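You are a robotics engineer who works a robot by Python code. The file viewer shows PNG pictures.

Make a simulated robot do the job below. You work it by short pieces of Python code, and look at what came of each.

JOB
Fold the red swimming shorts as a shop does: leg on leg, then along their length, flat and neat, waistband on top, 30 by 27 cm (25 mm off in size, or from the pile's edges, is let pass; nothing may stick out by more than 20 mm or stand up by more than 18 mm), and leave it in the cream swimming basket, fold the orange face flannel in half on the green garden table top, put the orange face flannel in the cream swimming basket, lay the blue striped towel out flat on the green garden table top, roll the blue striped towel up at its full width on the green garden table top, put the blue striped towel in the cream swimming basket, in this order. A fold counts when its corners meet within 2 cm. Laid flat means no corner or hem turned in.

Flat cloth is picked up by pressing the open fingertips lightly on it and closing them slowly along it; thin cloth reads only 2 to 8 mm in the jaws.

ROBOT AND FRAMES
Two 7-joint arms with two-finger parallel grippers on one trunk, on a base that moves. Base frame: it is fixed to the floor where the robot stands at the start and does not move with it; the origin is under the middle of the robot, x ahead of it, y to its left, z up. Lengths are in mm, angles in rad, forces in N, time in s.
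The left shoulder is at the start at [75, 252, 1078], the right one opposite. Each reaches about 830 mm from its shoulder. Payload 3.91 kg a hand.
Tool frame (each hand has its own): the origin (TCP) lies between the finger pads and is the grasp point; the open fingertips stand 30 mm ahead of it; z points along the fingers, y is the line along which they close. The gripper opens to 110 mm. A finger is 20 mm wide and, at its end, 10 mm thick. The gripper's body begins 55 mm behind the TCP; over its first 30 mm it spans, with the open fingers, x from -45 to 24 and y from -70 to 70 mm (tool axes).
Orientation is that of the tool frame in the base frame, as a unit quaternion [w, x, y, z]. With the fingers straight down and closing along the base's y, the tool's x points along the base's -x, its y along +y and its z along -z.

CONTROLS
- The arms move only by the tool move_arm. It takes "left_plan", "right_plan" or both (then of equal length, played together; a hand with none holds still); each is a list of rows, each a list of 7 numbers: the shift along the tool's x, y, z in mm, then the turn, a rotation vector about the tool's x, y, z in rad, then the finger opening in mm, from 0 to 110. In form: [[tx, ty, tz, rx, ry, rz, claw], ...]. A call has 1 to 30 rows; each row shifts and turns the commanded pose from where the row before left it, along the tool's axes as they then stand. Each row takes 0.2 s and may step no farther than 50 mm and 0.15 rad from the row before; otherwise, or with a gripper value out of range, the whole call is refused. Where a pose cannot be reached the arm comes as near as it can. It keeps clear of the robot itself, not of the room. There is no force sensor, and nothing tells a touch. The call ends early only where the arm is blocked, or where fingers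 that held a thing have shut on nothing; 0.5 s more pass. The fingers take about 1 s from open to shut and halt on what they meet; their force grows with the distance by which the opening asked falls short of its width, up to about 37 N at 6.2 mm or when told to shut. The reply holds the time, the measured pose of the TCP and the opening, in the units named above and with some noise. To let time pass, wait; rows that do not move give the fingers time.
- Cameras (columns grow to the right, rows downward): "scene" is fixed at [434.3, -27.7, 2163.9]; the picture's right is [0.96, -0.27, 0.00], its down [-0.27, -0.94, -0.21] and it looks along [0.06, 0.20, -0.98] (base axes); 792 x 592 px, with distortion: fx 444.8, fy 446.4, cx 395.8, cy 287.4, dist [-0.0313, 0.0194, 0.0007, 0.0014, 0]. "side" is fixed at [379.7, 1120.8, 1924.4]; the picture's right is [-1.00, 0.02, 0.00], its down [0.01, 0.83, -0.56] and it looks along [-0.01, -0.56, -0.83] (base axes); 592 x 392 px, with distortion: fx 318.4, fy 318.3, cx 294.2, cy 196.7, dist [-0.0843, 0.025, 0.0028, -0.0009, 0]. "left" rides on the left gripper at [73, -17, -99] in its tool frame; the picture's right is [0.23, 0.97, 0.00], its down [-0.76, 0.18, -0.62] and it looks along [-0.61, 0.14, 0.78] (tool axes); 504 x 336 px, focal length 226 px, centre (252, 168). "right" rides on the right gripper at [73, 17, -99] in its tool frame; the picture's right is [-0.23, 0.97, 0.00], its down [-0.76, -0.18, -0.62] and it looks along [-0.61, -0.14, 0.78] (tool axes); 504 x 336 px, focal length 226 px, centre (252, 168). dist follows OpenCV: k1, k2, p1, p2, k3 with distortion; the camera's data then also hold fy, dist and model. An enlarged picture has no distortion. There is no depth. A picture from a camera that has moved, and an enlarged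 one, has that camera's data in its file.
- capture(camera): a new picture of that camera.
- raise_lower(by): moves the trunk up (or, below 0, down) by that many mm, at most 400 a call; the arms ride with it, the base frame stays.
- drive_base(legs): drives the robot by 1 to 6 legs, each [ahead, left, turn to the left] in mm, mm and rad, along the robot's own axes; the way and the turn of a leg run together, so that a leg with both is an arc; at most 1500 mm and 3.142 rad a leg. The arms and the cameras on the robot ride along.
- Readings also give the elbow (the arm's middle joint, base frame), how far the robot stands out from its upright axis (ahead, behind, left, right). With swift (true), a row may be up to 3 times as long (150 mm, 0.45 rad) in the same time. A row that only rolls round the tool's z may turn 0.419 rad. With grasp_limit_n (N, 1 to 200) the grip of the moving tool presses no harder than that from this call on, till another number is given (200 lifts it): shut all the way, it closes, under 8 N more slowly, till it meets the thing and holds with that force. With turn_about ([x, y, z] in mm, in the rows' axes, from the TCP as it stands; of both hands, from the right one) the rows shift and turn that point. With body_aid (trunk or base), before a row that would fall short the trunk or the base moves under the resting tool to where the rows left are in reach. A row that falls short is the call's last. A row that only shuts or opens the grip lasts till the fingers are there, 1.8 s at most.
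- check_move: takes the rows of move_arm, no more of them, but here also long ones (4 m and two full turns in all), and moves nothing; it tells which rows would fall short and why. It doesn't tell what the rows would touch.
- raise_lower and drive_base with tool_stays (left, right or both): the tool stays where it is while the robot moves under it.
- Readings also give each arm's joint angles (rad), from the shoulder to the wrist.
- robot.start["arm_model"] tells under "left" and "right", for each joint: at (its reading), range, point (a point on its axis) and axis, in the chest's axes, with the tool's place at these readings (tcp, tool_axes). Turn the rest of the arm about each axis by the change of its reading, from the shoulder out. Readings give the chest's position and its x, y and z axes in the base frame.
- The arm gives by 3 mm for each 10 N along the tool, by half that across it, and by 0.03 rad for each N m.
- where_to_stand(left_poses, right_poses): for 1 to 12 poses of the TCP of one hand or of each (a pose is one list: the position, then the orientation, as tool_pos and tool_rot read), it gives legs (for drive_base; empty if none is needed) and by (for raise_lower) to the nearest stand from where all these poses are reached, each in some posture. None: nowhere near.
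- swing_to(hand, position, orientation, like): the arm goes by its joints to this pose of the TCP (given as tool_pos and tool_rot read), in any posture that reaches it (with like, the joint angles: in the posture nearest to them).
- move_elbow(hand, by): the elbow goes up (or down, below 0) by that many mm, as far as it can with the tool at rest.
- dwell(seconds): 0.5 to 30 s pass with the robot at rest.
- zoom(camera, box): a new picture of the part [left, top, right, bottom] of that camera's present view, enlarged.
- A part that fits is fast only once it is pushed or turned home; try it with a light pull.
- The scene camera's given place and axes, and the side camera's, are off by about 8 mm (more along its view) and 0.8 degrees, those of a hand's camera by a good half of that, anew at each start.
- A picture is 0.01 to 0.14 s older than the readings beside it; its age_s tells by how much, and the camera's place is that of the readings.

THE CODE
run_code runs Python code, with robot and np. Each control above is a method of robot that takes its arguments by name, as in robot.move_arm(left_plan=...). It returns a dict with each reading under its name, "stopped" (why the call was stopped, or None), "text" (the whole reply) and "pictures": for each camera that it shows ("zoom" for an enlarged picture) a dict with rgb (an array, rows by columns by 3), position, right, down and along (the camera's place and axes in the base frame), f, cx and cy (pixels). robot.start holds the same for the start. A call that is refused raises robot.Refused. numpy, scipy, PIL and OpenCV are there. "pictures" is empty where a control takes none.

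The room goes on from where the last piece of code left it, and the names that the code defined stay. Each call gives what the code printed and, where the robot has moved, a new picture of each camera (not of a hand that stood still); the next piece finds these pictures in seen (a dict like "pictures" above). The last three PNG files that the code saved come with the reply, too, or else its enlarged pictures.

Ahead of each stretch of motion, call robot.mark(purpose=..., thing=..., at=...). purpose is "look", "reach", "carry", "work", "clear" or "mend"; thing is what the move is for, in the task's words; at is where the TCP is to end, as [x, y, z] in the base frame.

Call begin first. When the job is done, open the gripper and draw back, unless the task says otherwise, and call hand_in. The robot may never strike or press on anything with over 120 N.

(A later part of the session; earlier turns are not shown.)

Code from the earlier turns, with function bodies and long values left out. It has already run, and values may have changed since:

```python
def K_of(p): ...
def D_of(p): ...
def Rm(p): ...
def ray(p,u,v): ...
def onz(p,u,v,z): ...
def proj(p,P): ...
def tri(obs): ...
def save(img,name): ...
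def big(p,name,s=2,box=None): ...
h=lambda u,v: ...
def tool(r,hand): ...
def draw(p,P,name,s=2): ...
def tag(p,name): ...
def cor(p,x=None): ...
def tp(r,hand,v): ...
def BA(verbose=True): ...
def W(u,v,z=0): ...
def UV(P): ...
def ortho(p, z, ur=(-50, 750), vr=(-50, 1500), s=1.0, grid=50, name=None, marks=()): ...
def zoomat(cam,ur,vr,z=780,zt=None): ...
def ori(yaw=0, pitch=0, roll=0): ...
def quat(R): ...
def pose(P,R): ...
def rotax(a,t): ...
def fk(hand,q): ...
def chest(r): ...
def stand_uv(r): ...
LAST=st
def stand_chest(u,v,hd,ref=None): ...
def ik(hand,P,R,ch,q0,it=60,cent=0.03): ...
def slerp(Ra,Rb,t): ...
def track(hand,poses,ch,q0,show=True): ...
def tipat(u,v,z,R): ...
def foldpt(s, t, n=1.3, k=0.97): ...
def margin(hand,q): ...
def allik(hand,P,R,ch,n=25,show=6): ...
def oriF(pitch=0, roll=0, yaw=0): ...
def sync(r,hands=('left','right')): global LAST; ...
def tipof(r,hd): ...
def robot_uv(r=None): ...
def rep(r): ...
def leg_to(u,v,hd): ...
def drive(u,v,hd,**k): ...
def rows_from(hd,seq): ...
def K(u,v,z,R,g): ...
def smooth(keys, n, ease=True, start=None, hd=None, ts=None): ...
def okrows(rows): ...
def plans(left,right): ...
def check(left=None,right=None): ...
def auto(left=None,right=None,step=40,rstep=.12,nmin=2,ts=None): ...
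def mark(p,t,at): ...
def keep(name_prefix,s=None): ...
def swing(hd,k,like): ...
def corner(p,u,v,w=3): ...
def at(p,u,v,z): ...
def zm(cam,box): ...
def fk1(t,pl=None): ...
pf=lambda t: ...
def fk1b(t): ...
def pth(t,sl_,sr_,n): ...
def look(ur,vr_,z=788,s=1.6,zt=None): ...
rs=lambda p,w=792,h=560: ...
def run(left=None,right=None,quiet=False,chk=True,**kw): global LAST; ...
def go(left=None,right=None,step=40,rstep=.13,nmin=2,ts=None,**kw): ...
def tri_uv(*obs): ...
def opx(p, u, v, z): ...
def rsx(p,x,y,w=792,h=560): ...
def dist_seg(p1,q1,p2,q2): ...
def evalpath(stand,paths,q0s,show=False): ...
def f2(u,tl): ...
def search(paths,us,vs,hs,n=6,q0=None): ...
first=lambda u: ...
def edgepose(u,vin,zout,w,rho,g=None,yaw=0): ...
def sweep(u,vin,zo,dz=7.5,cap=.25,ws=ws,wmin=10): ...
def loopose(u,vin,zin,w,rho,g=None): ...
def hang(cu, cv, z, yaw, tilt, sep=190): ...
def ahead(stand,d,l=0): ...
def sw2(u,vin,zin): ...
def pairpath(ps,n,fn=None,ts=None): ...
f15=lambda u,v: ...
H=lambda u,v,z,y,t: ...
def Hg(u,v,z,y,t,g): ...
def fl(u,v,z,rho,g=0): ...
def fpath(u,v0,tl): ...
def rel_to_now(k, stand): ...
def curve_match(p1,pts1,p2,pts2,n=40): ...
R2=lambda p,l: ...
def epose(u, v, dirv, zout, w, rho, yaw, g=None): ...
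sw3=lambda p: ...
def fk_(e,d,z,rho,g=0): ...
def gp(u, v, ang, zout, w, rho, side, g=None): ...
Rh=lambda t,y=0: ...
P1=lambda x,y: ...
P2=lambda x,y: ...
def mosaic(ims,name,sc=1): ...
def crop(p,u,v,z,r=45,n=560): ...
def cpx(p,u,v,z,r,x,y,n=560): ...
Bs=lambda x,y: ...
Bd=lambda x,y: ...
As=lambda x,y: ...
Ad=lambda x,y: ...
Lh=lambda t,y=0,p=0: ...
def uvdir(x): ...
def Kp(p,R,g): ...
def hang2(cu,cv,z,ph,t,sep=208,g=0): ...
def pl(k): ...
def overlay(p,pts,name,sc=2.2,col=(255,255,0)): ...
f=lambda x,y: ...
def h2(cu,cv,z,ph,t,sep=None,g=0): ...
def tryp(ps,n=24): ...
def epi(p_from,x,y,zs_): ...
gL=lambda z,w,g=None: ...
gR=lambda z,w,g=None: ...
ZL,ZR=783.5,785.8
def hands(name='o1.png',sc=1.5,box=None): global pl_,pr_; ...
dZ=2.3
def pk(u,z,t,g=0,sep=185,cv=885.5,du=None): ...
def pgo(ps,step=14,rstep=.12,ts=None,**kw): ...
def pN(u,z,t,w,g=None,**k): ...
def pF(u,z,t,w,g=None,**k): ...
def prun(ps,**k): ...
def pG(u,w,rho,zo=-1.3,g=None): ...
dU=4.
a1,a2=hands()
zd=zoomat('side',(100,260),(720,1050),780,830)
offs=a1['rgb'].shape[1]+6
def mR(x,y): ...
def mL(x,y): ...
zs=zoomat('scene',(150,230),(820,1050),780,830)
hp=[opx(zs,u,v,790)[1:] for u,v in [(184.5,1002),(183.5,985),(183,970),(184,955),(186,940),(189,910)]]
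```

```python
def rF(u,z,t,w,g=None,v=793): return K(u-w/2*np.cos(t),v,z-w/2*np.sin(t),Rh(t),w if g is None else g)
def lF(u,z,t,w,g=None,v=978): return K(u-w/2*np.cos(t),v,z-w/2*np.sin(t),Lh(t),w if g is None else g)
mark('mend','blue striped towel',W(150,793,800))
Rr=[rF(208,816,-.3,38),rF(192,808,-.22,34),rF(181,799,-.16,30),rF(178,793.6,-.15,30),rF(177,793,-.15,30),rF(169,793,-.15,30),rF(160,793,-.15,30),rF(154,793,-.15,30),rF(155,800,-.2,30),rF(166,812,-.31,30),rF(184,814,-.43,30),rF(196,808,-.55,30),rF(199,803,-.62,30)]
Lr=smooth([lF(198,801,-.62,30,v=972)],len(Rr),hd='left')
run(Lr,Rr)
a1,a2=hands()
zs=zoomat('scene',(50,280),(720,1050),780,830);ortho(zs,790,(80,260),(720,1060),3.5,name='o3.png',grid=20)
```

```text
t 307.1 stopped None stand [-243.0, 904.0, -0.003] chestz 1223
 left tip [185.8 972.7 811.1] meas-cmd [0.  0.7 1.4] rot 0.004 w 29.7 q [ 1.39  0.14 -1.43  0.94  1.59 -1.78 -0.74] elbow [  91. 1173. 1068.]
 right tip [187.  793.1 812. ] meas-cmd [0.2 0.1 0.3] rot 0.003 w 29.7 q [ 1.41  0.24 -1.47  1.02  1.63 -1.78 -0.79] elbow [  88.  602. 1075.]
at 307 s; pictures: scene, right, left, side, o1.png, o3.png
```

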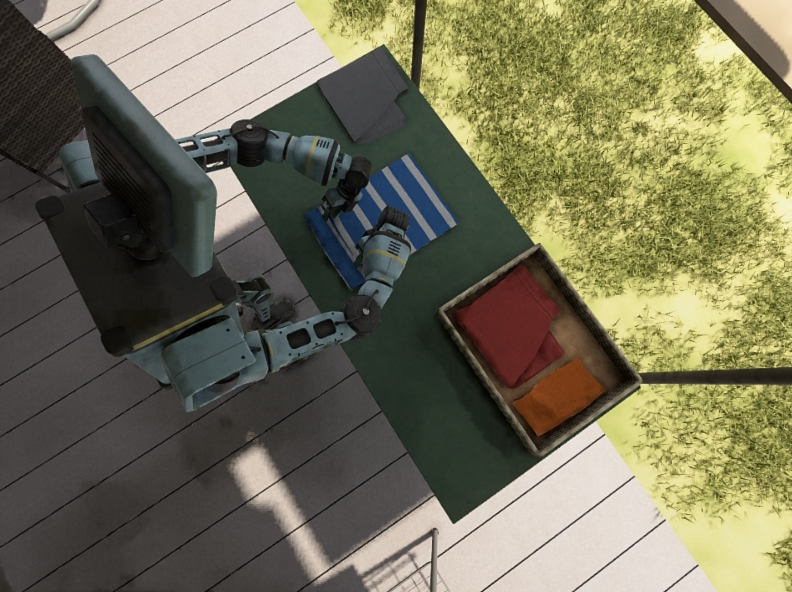

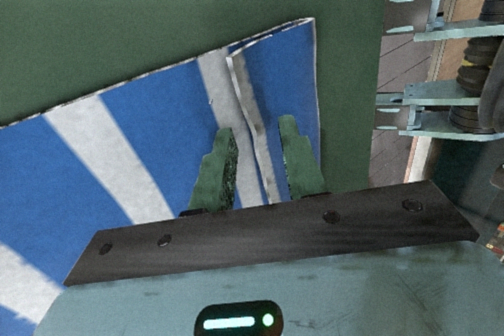

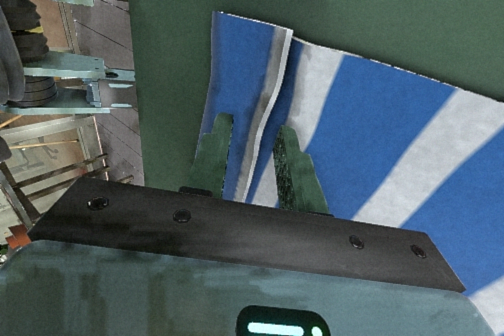

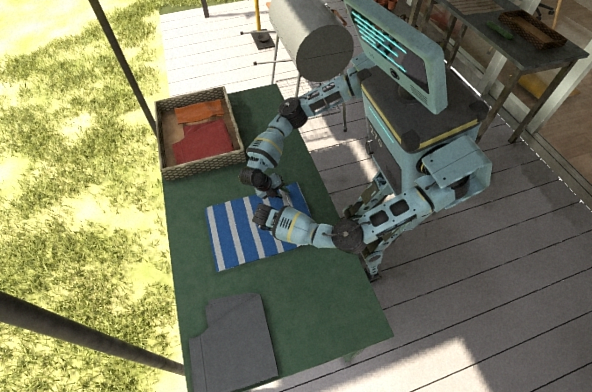

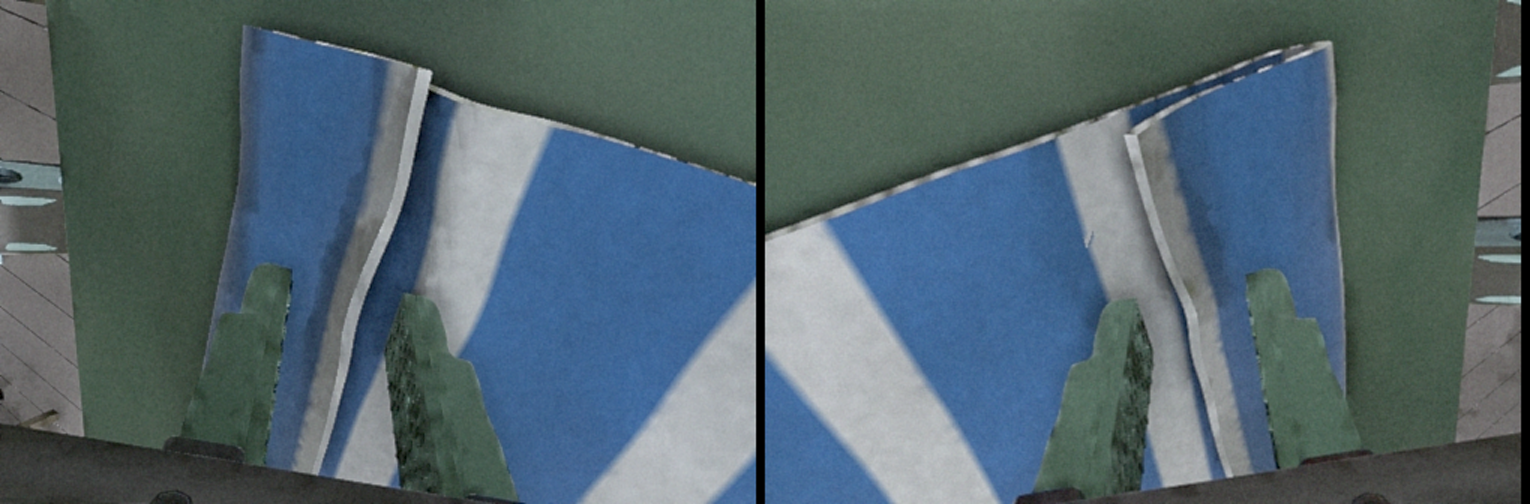

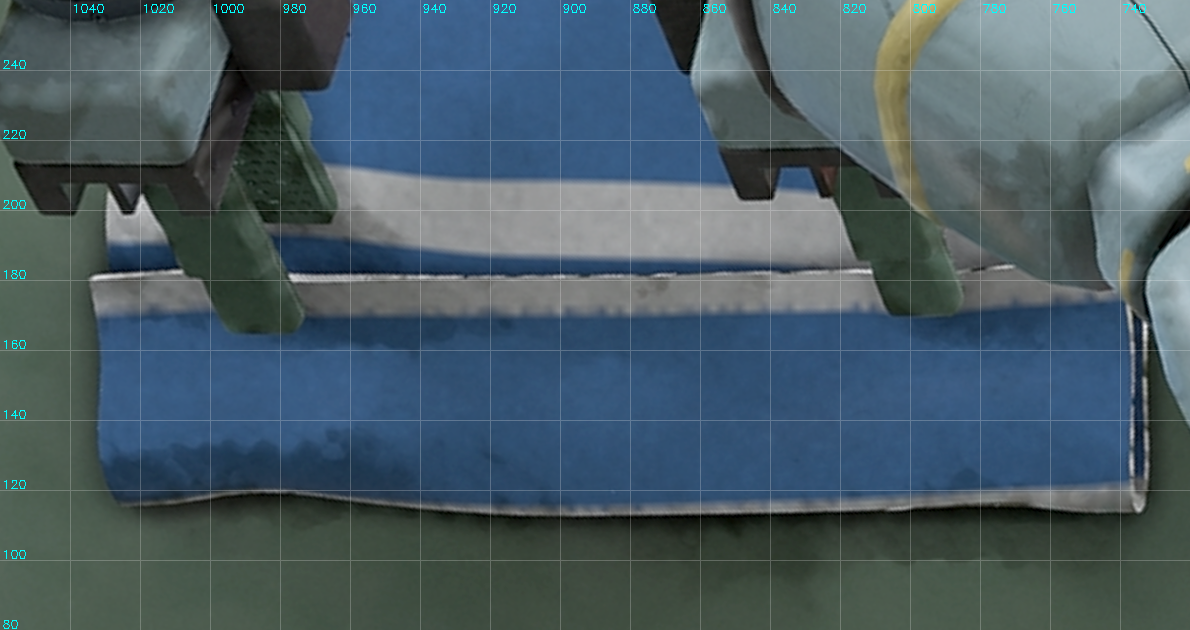

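```python
Lr=[lF(u,z,-.58,w,v=972) for u,z,w in [(194,795,29),(189,792,27),(182,791.6,25),(175,791.6,24),(170,792,24)]]
Rr=[rF(u,z,-.58,w) for u,z,w in [(197,797,29),(192,794.3,27),(186,794,25),(179,794,24),(174,794.4,24)]]
run(Lr,Rr)
a1,a2=hands()
```

```text
t 308.5 stopped None stand [-243.0, 904.0, -0.003] chestz 1222
 left tip [160.4 972.3 799.4] meas-cmd [0.5 0.3 0.8] rot 0.004 w 24.5 q [ 1.36  0.22 -1.46  1.14  1.58 -1.71 -0.63] elbow [  85. 1199. 1059.]
 right tip [164.9 792.4 801.3] meas-cmd [ 0.9 -0.5  0.3] rot 0.003 w 23.8 q [ 1.37  0.31 -1.47  1.19  1.6  -1.72 -0.7 ] elbow [  78.  578. 1065.]
at 308 s; pictures: scene, right, left, side, o1.png
```

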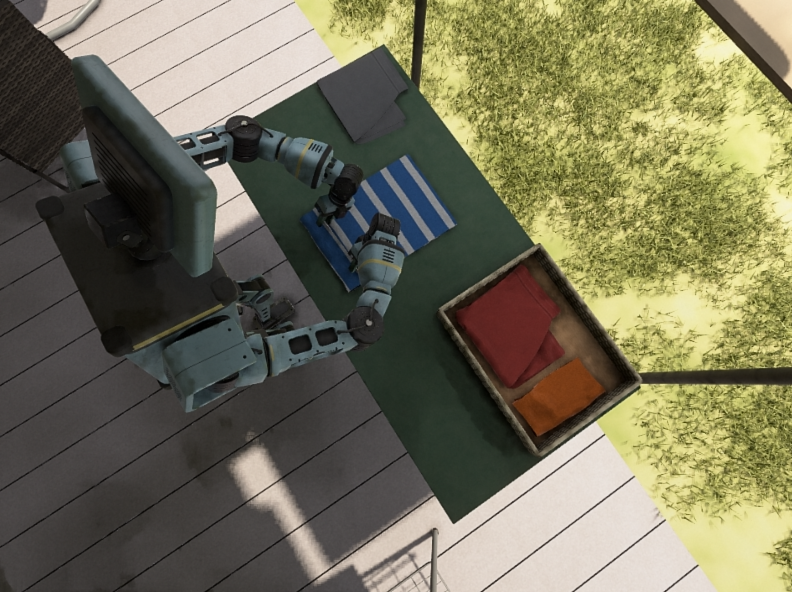

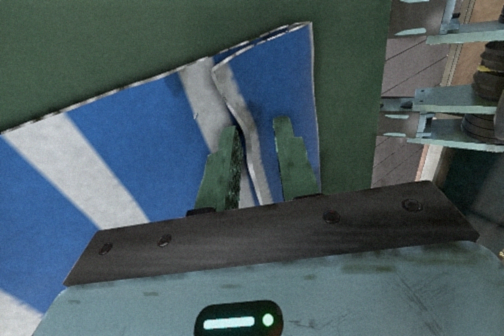

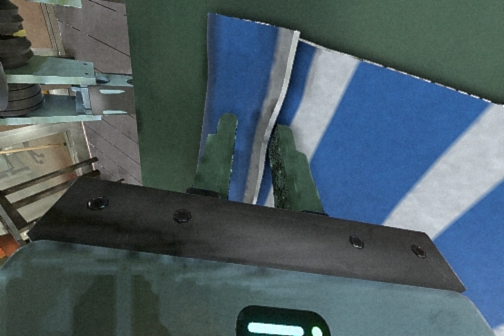

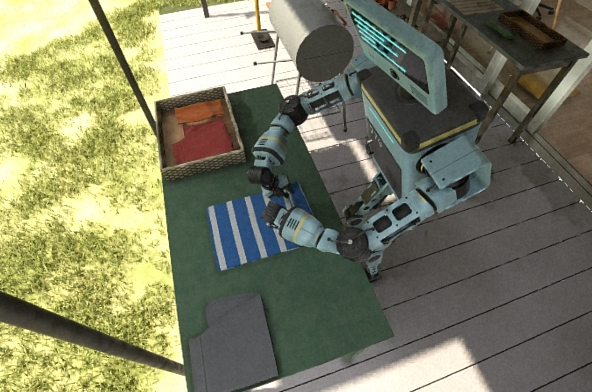

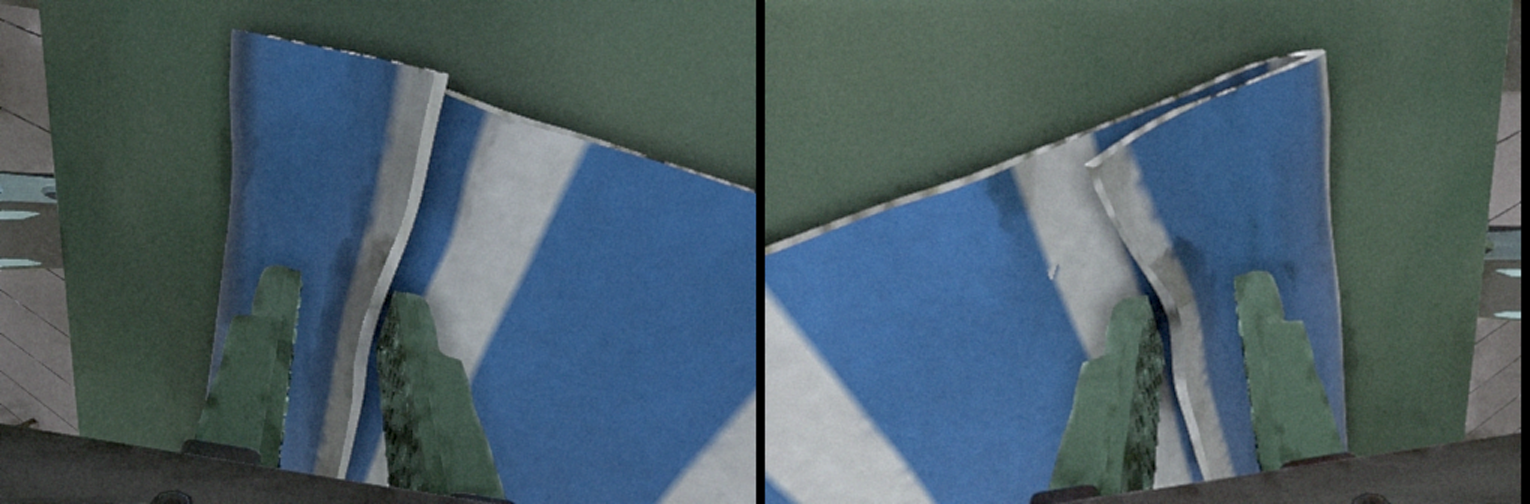

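```python
Lr=[lF(u,z,-.58,24,v=972) for u,z in [(170,793.6),(165,793.6),(159,793.8)]]
Rr=[rF(u,z,-.58,24) for u,z in [(174,796),(169,796),(163,796.2)]]
run(Lr,Rr)
a1,a2=hands()
```

```text
t 309.6 stopped None stand [-243.0, 904.0, -0.003] chestz 1222
 left tip [149.4 971.9 801. ] meas-cmd [ 0.5 -0.1  0.6] rot 0.004 w 24.5 q [ 1.35  0.24 -1.46  1.2   1.58 -1.71 -0.59] elbow [  83. 1207. 1056.]
 right tip [153.4 792.  803.1] meas-cmd [ 0.5 -1.   0.3] rot 0.003 w 23.8 q [ 1.38  0.34 -1.5   1.26  1.62 -1.7  -0.65] elbow [  77.  569. 1067.]
at 310 s; pictures: scene, right, left, side, o1.png
```

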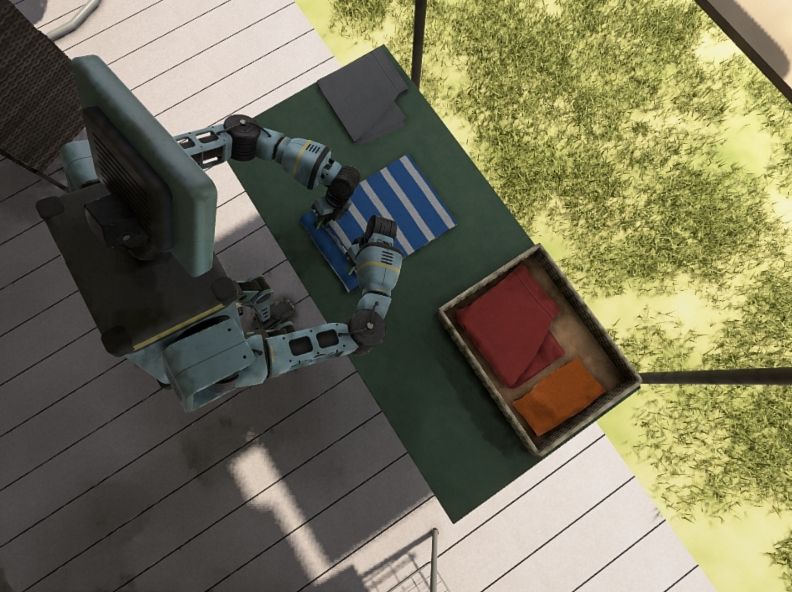

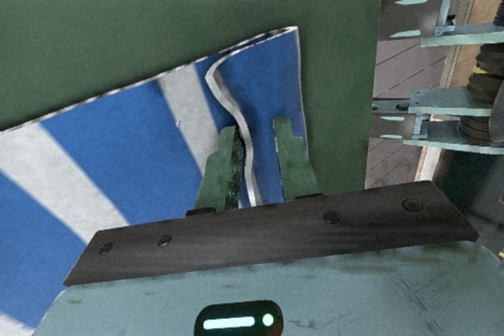

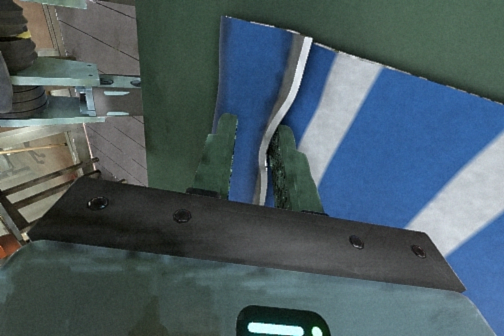

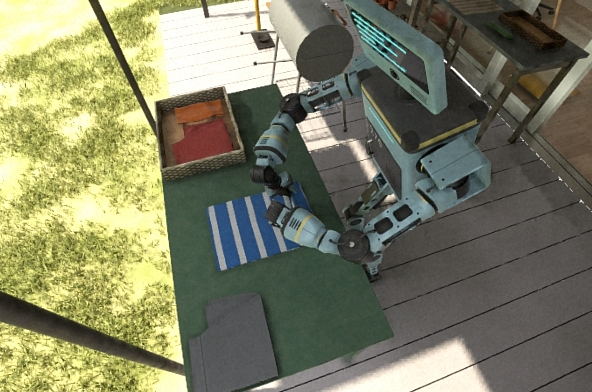

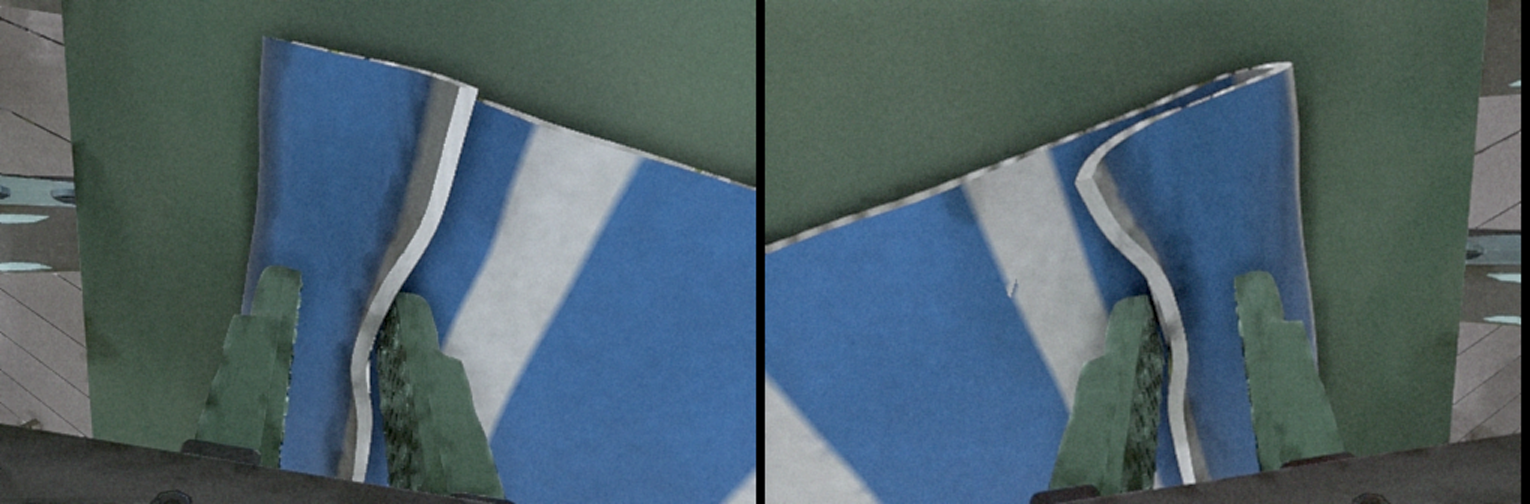

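```python
Lr=[lF(u,z,-.58,w,g,v=972) for u,z,w,g in [(157,793.8,18,18),(156,794,12,12),(155.5,794.3,6,6),(155.5,794.5,3,0),(155.5,794.5,3,0)]]
Rr=[rF(u,z,-.58,w,g) for u,z,w,g in [(161,796.2,18,18),(160,796.4,12,12),(159.5,796.7,6,6),(159.5,796.9,3,0),(159.5,796.9,3,0)]]
run(Lr,Rr)
a1,a2=hands('o2.png')
def pk(u,z,t,g=0,sep=179,cv=882.5,du=None):
    du=dU if du is None else du
    return K(u,cv+sep/2,z,Lh(t),g),K(u+du,cv-sep/2,z+dZ,Rh(t),g)
mark('mend','blue striped towel',W(-45,883,810))
pgo([pk(145,815,-.4),pk(118,826,-.1),pk(90,820,.2)],step=16)
a1,a2=hands()
```

```text
t 310.7 stopped None stand [-243.0, 904.0, -0.003] chestz 1222
 left tip [154.1 972.1 795.9] meas-cmd [-0.2  0.1  0.6] rot 0.003 w 2.4 q [ 1.35  0.22 -1.46  1.16  1.58 -1.71 -0.62] elbow [  83. 1202. 1055.]
 right tip [158.7 792.5 798.2] meas-cmd [ 0.5 -0.4  0.5] rot 0.004 w 2.4 q [ 1.38  0.32 -1.5   1.22  1.61 -1.7  -0.68] elbow [  78.  575. 1066.]
t 313.0 stopped None stand [-243.0, 904.0, -0.003] chestz 1222
 left tip [ 90.1 972.6 820.9] meas-cmd [0.1 0.5 0.9] rot 0.002 w 2.4 q [ 1.34  0.47 -1.66  2.13  0.8  -1.58  0.13] elbow [  61. 1280. 1058.]
 right tip [ 94.5 792.4 822.6] meas-cmd [ 0.6 -0.6  0.3] rot 0.004 w 2.4 q [ 1.36  0.61 -1.67  2.2   0.81 -1.52  0.06] elbow [  40.  486. 1073.]
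at 313 s; pictures: scene, right, left, side, o2.png, o1.png
```

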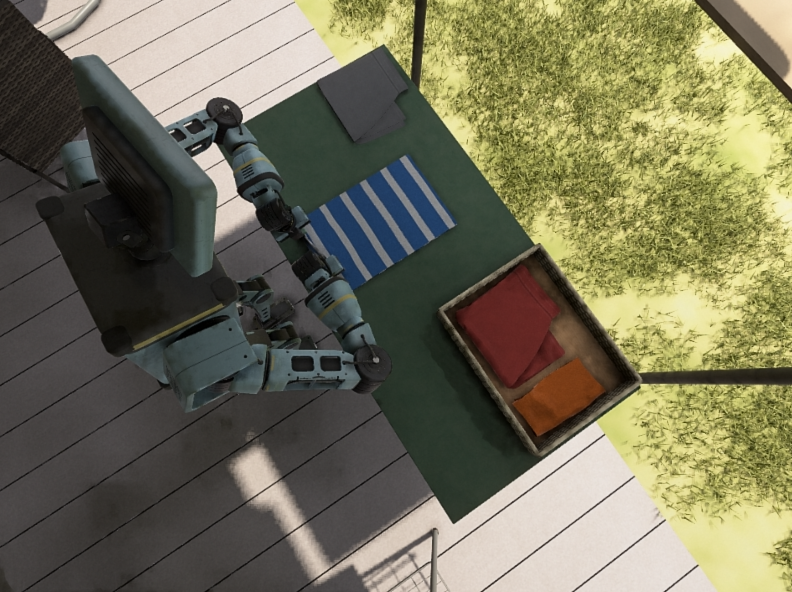

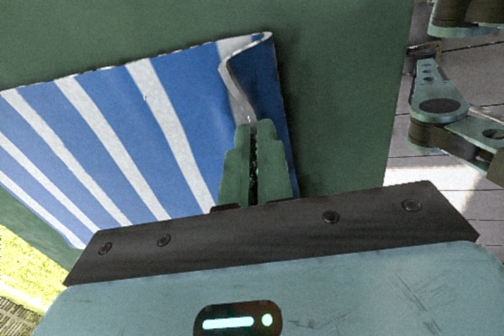

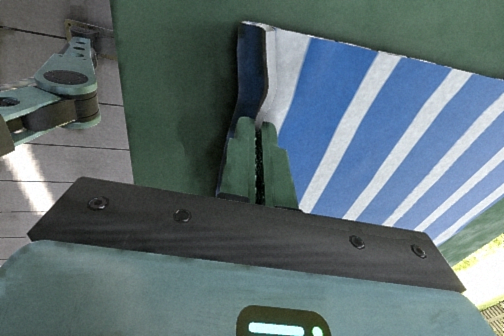

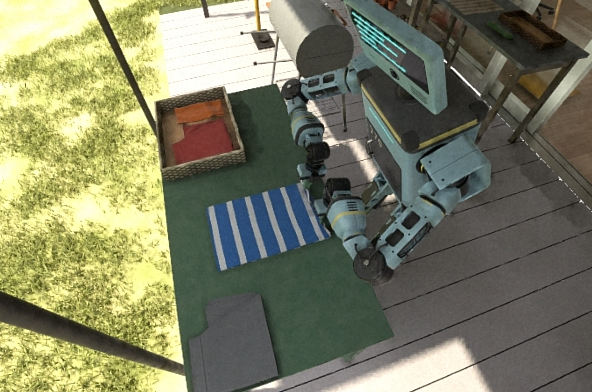

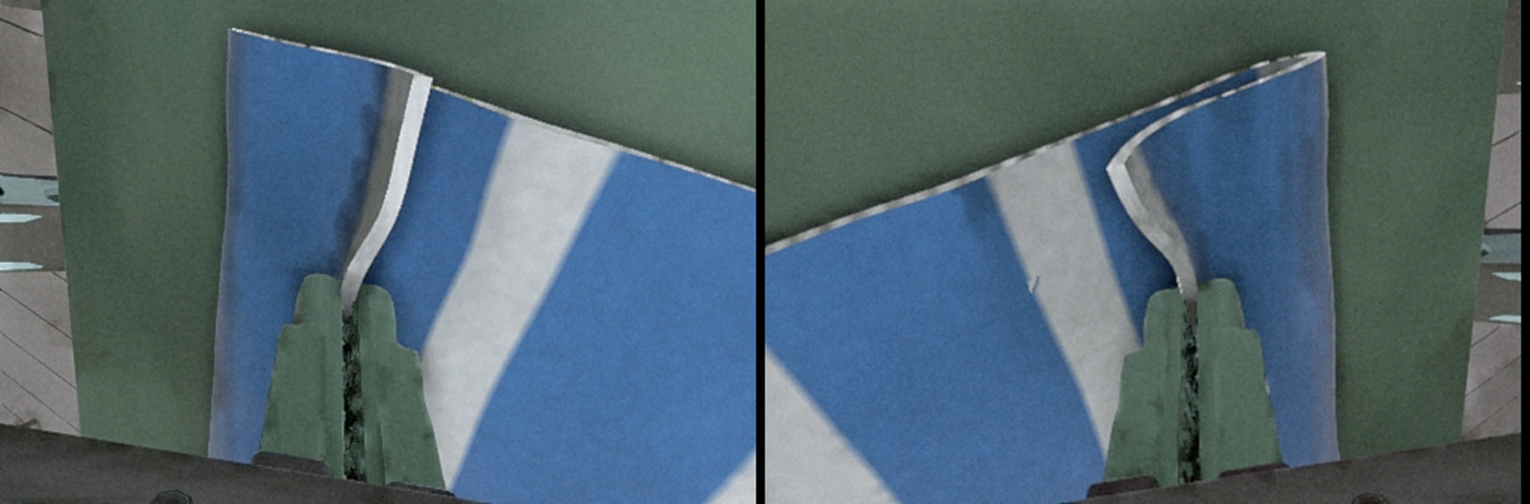

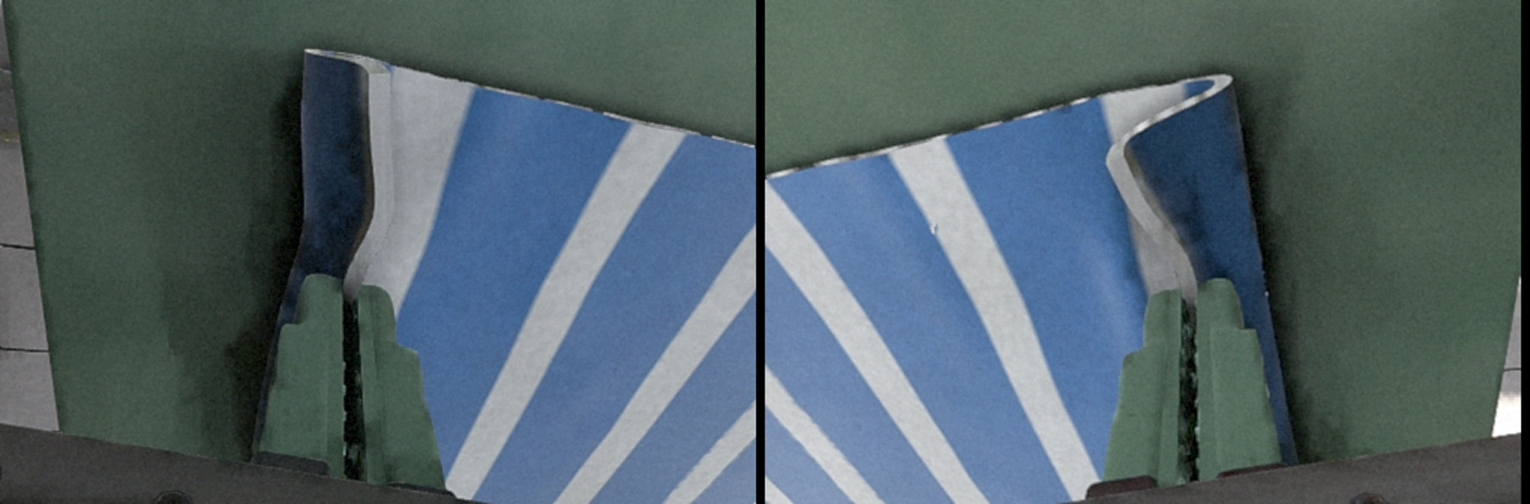

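```python
r=robot.drive_base(legs=[[-128.,0.,0.]]);sync(r);rep(r)
a1,a2=hands(box=[0,0,504,230],sc=1.5)
zs=zoomat('scene',(-70,450),(700,1070),780,830);ortho(zs,781,(-80,450),(700,1070),1.9,name='o3.png')
zd=zoomat('side',(-70,120),(720,1050),780,830);big(zd,'o2.png',2)
```

```text
t 314.9 stopped None stand [-372.0, 907.0, -0.005] chestz 1223
 left tip [-38.  973.5 820.8] meas-cmd [0. 0. 0.] rot 0.000 w 2.4 q [ 1.34  0.47 -1.66  2.13  0.8  -1.58  0.13] elbow [ -66. 1281. 1058.]
 right tip [-33.4 793.6 822.2] meas-cmd [0. 0. 0.] rot 0.000 w 2.4 q [ 1.36  0.61 -1.67  2.2   0.81 -1.52  0.06] elbow [ -88.  487. 1073.]
at 315 s; pictures: scene, right, left, side, o1.png, o3.png, o2.png
```

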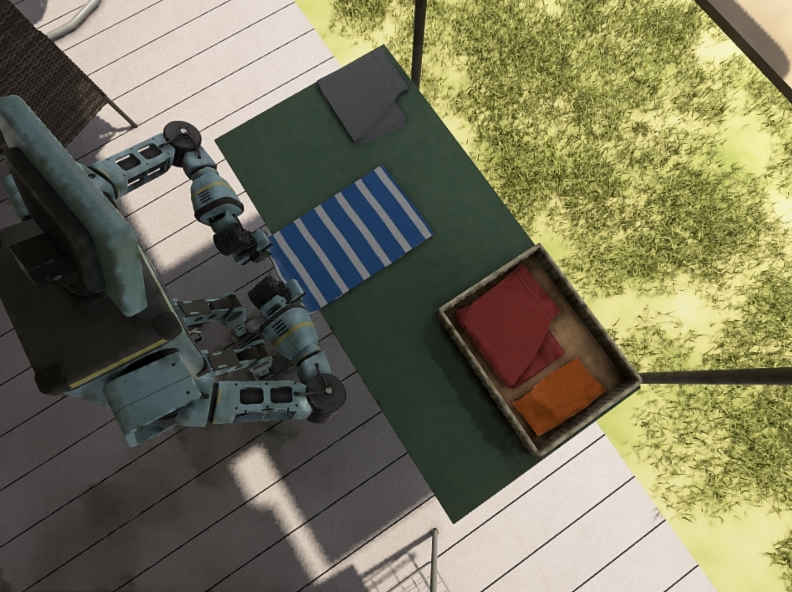

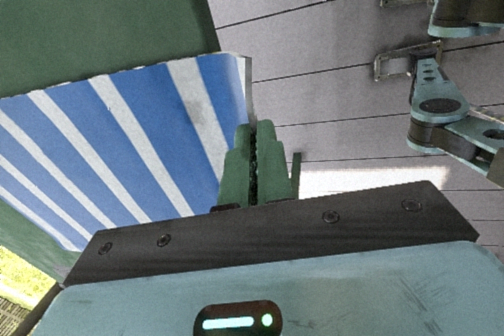

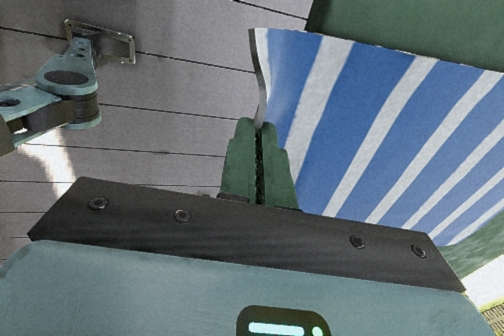

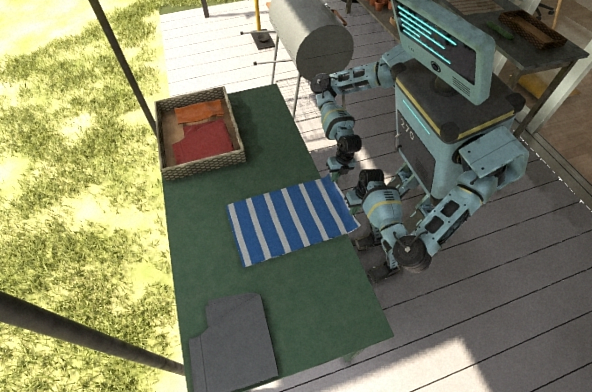

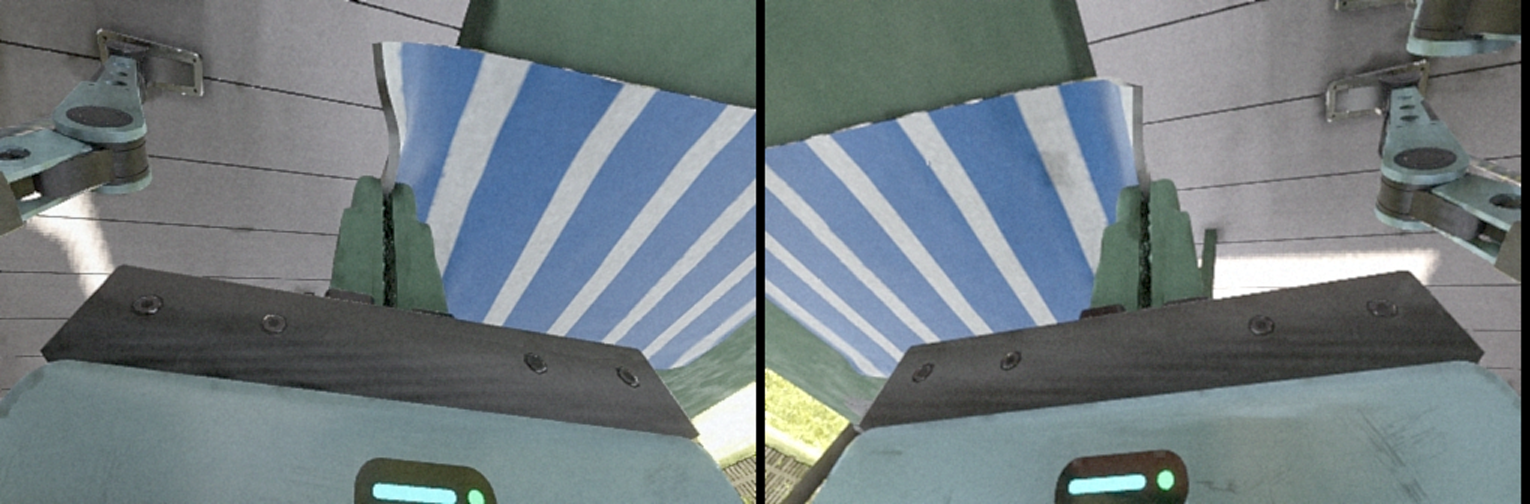

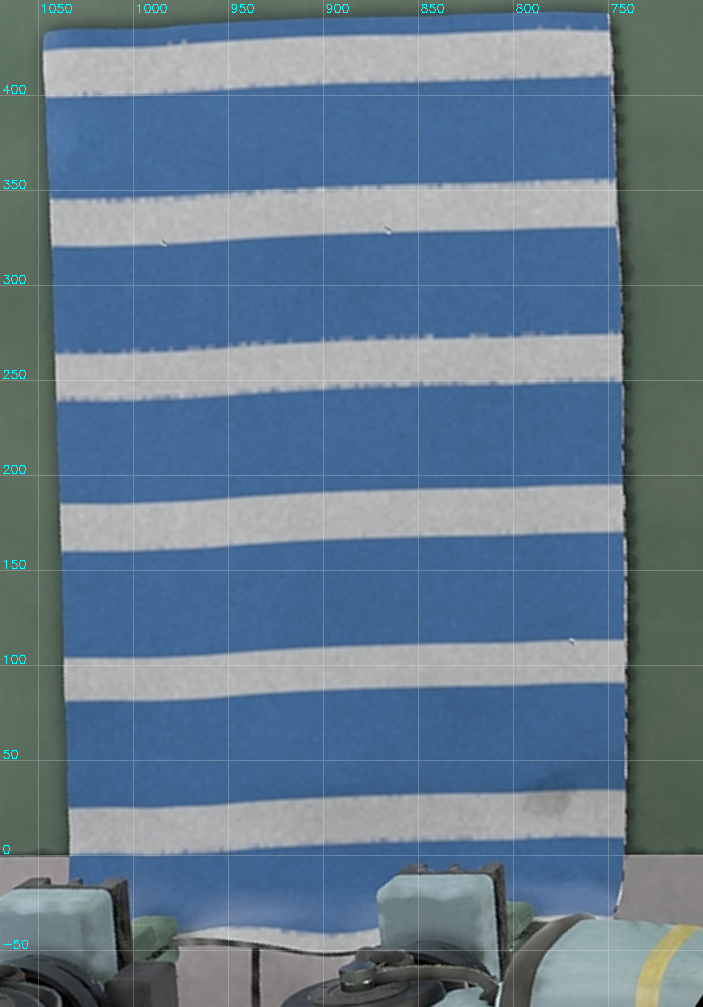

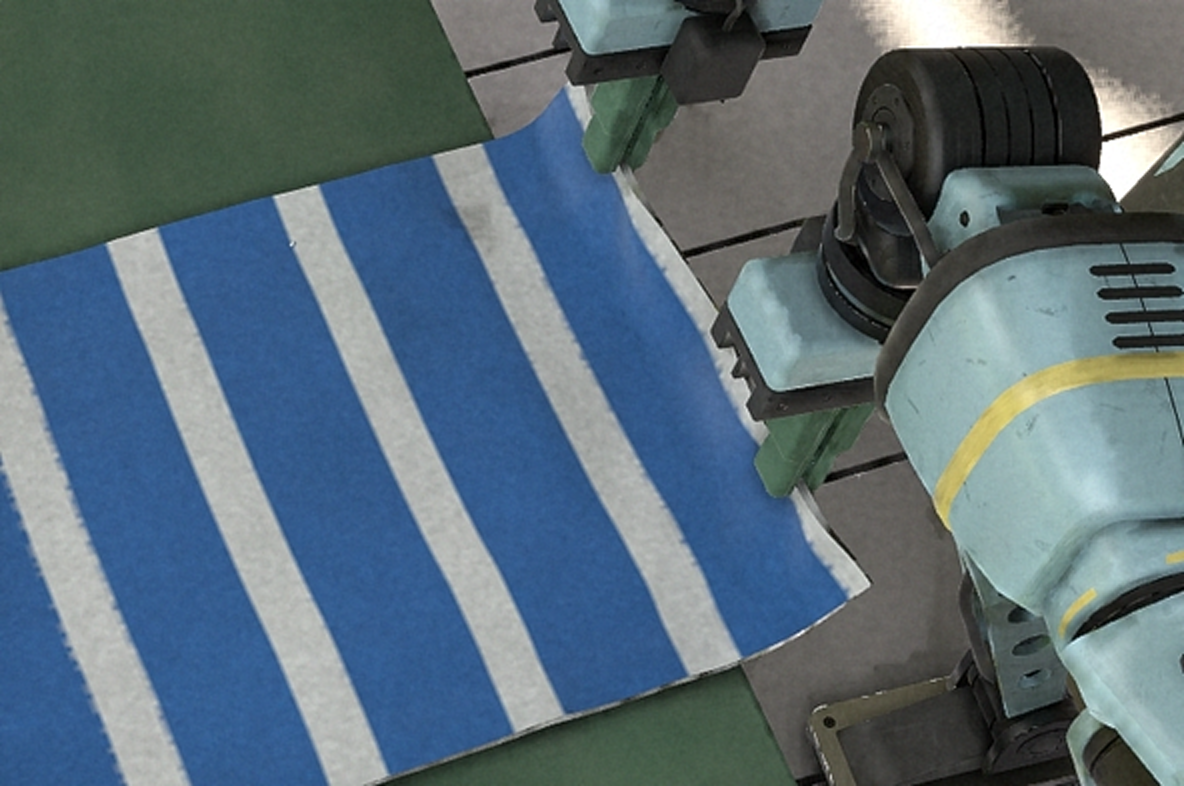

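```python
offs=a1['rgb'].shape[1]+6
print('edge L',at(a1,*mL(459,40),ZL),at(a1,*mL(469,3),ZL),'edge R',at(a2,*mR(1096,74),ZR),at(a2,*mR(1075,3),ZR))
print('stripe near edge L',at(a1,*mL(484,56),ZL+3),at(a1,*mL(440,185),ZL+3),'R',at(a2,*mR(1058,86),ZR+3),at(a2,*mR(1095,190),ZR+3))
print('side L',at(a1,*mL(600,78),ZL+3),'R',at(a2,*mR(950,106),ZR+3))
Q0={hd:np.array(LAST[hd+'_joint angles']) for hd in('left','right')}
ps=[pk(22,797,-.55),pk(-10,820,.3),pk(-20,790,.9),pk(-3,786,.9),pk(-20,790,1.1),pk(-10,850,.3),pk(45,805,-.6)]
print(evalpath((-372,907,0),{'left':[p[0] for p in ps],'right':[p[1] for p in ps]},Q0,show=True))
```

```text
edge L [ -10.9 1036.3  783.5] [ -11.7 1049.4  783.5] edge R [ -9.5 748.3 785.8] [ -9.4 721.8 785.8]
stripe near edge L [   1.6 1033.1  786.5] [  3.9 968.9 786.5] R [  9.  749.1 788.8] [  9.6 804.3 788.8]
side L [  66.3 1036.2  786.5] R [ 71.1 747.3 788.8]
left [ 38. 972. 823.] [ 1.43  0.24 -1.6   1.22  1.67 -1.6  -0.59] err 0 m 0.40 elb [347. 303. -48.] wr [540.  65. -84.]
left [-19. 972. 849.] [ 1.51  0.43 -1.84  2.1   0.77 -1.46  0.23] err 0 m 0.41 elb [333. 364. -29.] wr [ 324.   65. -102.]
left [-43. 972. 809.] [ 0.73  0.46 -1.54  2.09 -0.46 -1.61 -0.05] err 0 m 0.39 elb [ 228.  373. -232.] wr [ 242.   65. -236.]
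left [-26. 972. 805.] [ 0.72  0.46 -1.49  2.05 -0.44 -1.56 -0.07] err 0 m 0.44 elb [ 228.  372. -233.] wr [ 259.   65. -234.]
left [-47. 972. 804.] [ 0.63  0.45 -1.55  2.01 -0.76 -1.55  0.  ] err 0 m 0.46 elb [ 205.  371. -252.] wr [ 230.   65. -278.]
left [-19. 972. 879.] [ 1.4   0.46 -1.65  2.15  0.77 -1.61  0.13] err 0 m 0.36 elb [327. 373. -55.] wr [315.  65. -74.]
left [ 62. 972. 830.] [ 1.51  0.17 -1.71  1.04  1.82 -1.61 -0.71] err 0 m 0.40 elb [352. 278. -25.] wr [570.  65. -73.]
right [ 42. 793. 825.] [ 1.44  0.36 -1.61  1.29  1.68 -1.61 -0.64] err 0 m 0.40 elb [ 339. -342.  -43.] wr [ 543. -114.  -81.]
right [-15. 793. 851.] [ 1.48  0.6  -1.8   2.18  0.74 -1.44  0.14] err 0 m 0.34 elb [ 309. -415.  -34.] wr [ 327. -114.  -99.]
right [-39. 793. 811.] [ 0.96  0.6  -1.78  2.17 -0.35 -1.62  0.16] err 0 m 0.34 elb [ 255. -417. -171.] wr [ 245. -114. -232.]
right [-22. 793. 807.] [ 0.95  0.61 -1.72  2.13 -0.33 -1.56  0.13] err 0 m 0.38 elb [ 253. -417. -173.] wr [ 263. -114. -231.]
right [-43. 793. 806.] [ 0.82  0.6  -1.75  2.09 -0.67 -1.59  0.17] err 0 m 0.41 elb [ 229. -415. -203.] wr [ 233. -114. -274.]
right [-15. 793. 881.] [ 1.32  0.62 -1.55  2.23  0.74 -1.61  0.01] err 0 m 0.28 elb [ 299. -422.  -70.] wr [ 319. -114.  -70.]
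right [ 66. 793. 832.] [ 1.53  0.29 -1.73  1.12  1.83 -1.61 -0.76] err 0 m 0.40 elb [ 347. -317.  -19.] wr [ 574. -114.  -69.]
(np.float64(0.28), np.float64(0.6), 179, 110)
at 315 s; pictures: none, as the robot has not moved
```

```python
def pk(u,z,t,g=0,sep=179.5,cv=883.5,du=None,dz=None):
    du=dU if du is None else du
    return K(u,cv+sep/2,z,Lh(t),g),K(u+du,cv-sep/2,z+(dZ if dz is None else dz),Rh(t),g)
dU=5.
mark('work','blue striped towel',W(23,883,796))
pgo([pk(-22,826,-.05),pk(-2,819,-.28),pk(12,806,-.45,du=6),pk(18,795,-.5,du=6.5,dz=4),pk(23.5,792.6,-.5,du=2.5,dz=5)],step=12,ts=[.25,.5,.7,.87,1])
a1,a2=hands()
zs=zoomat('scene',(-70,150),(700,1070),780,830);ortho(zs,785,(-50,110),(720,1060),3.5,name='o3.png',grid=20)
```

```text
t 318.0 stopped None stand [-372.0, 907.0, -0.005] chestz 1222
 left tip [ 22.1 973.6 792.4] meas-cmd [-1.4  0.4 -0.1] rot 0.003 w 2.4 q [ 1.34  0.27 -1.47  1.28  1.52 -1.65 -0.56] elbow [ -48. 1218. 1055.]
 right tip [ 25.  793.9 798.2] meas-cmd [-1.2  0.1  0.7] rot 0.008 w 2.4 q [ 1.38  0.38 -1.51  1.35  1.56 -1.64 -0.61] elbow [ -55.  557. 1068.]
at 318 s; pictures: scene, right, left, side, o1.png, o3.png
```

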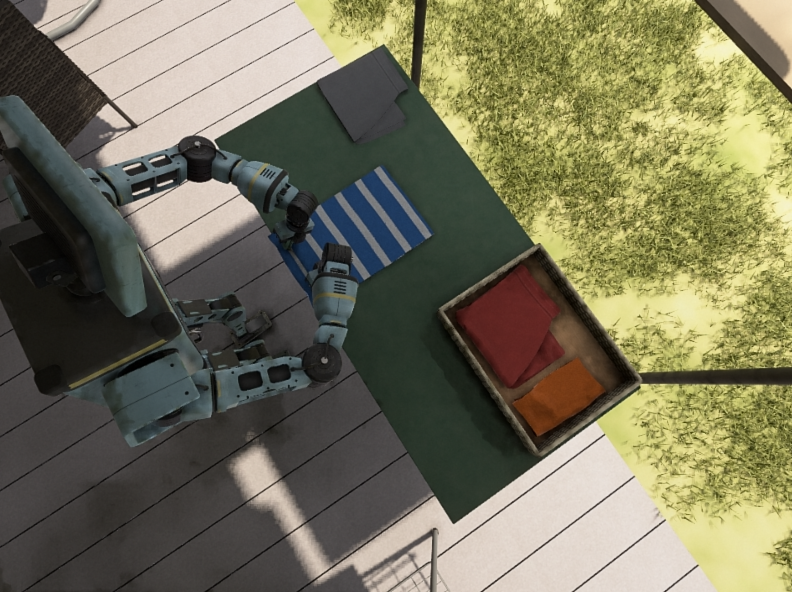

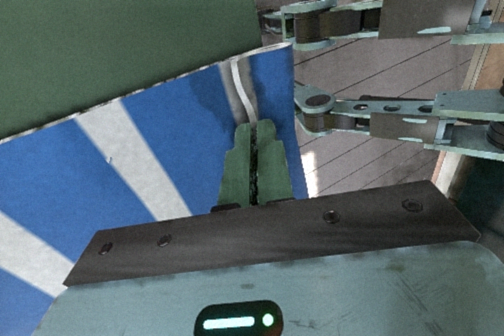

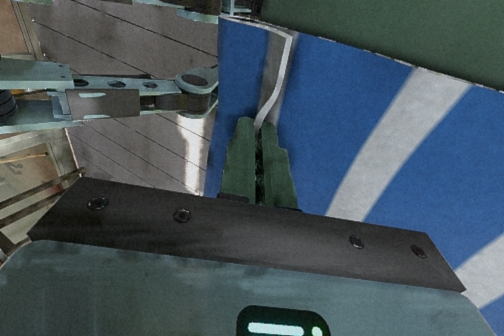

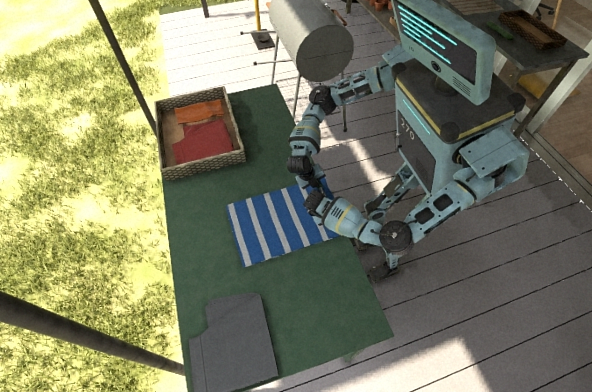

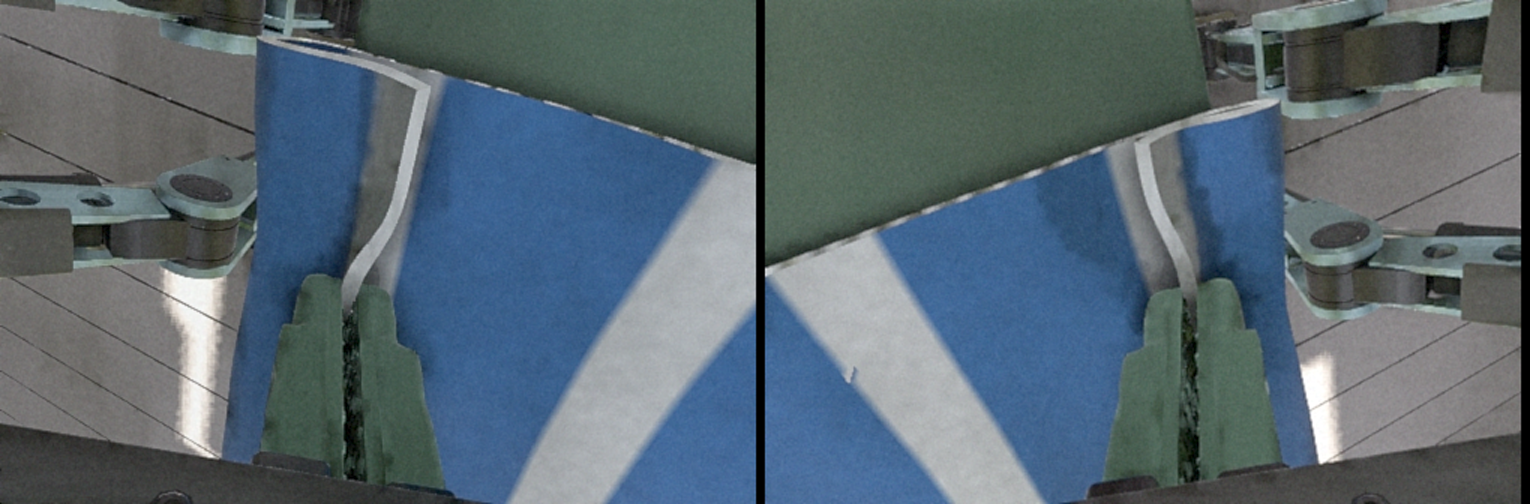

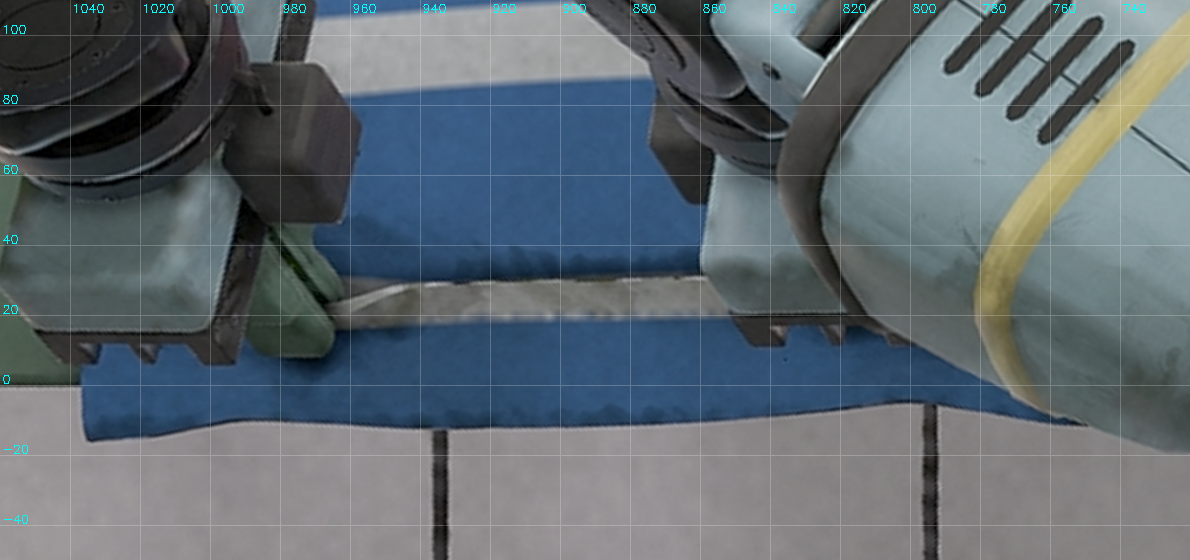

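```python
dU=2.
mark('reach','blue striped towel',W(-20,883,790))
ps=[pN(22,796.5,-.42,10),pN(21.5,797,-.31,19),pN(21,796,-.2,27),pN(21,793.5,-.08,32),pN(21,790.8,.03,34),pN(20,790.3,.06,34,du=1),pN(18,790.3,.08,34,du=0),pN(16,797,.17,34,du=0)]
dU=0.
ps+=[pN(6,806,.29,35),pN(-8,811,.41,36),pN(-23,810,.53,36),pN(-35,804,.64,37),pN(-41,795,.75,38),pN(-40,787,.85,38)]
prun(ps)
a1,a2=hands()
zs=zoomat('scene',(-70,150),(700,1070),780,830);ortho(zs,785,(-50,110),(720,1060),3.5,name='o3.png',grid=20)
zd=zoomat('side',(-40,80),(720,1050),770,810);big(zd,'o2.png',2)
```

```text
t 321.4 stopped None stand [-372.0, 907.0, -0.005] chestz 1223
 left tip [-27.8 973.1 801.3] meas-cmd [-0.3 -0.2  0. ] rot 0.001 w 38.1 q [ 1.22  0.38 -2.01  2.15 -0.09 -1.78  0.39] elbow [ -88. 1256. 1014.]
 right tip [-28.1 793.6 803.6] meas-cmd [-0.7 -0.1  0. ] rot 0.002 w 38.5 q [ 1.19  0.55 -2.    2.24 -0.18 -1.71  0.34] elbow [-113.  504. 1021.]
at 321 s; pictures: scene, right, left, side, o1.png, o3.png, o2.png
```

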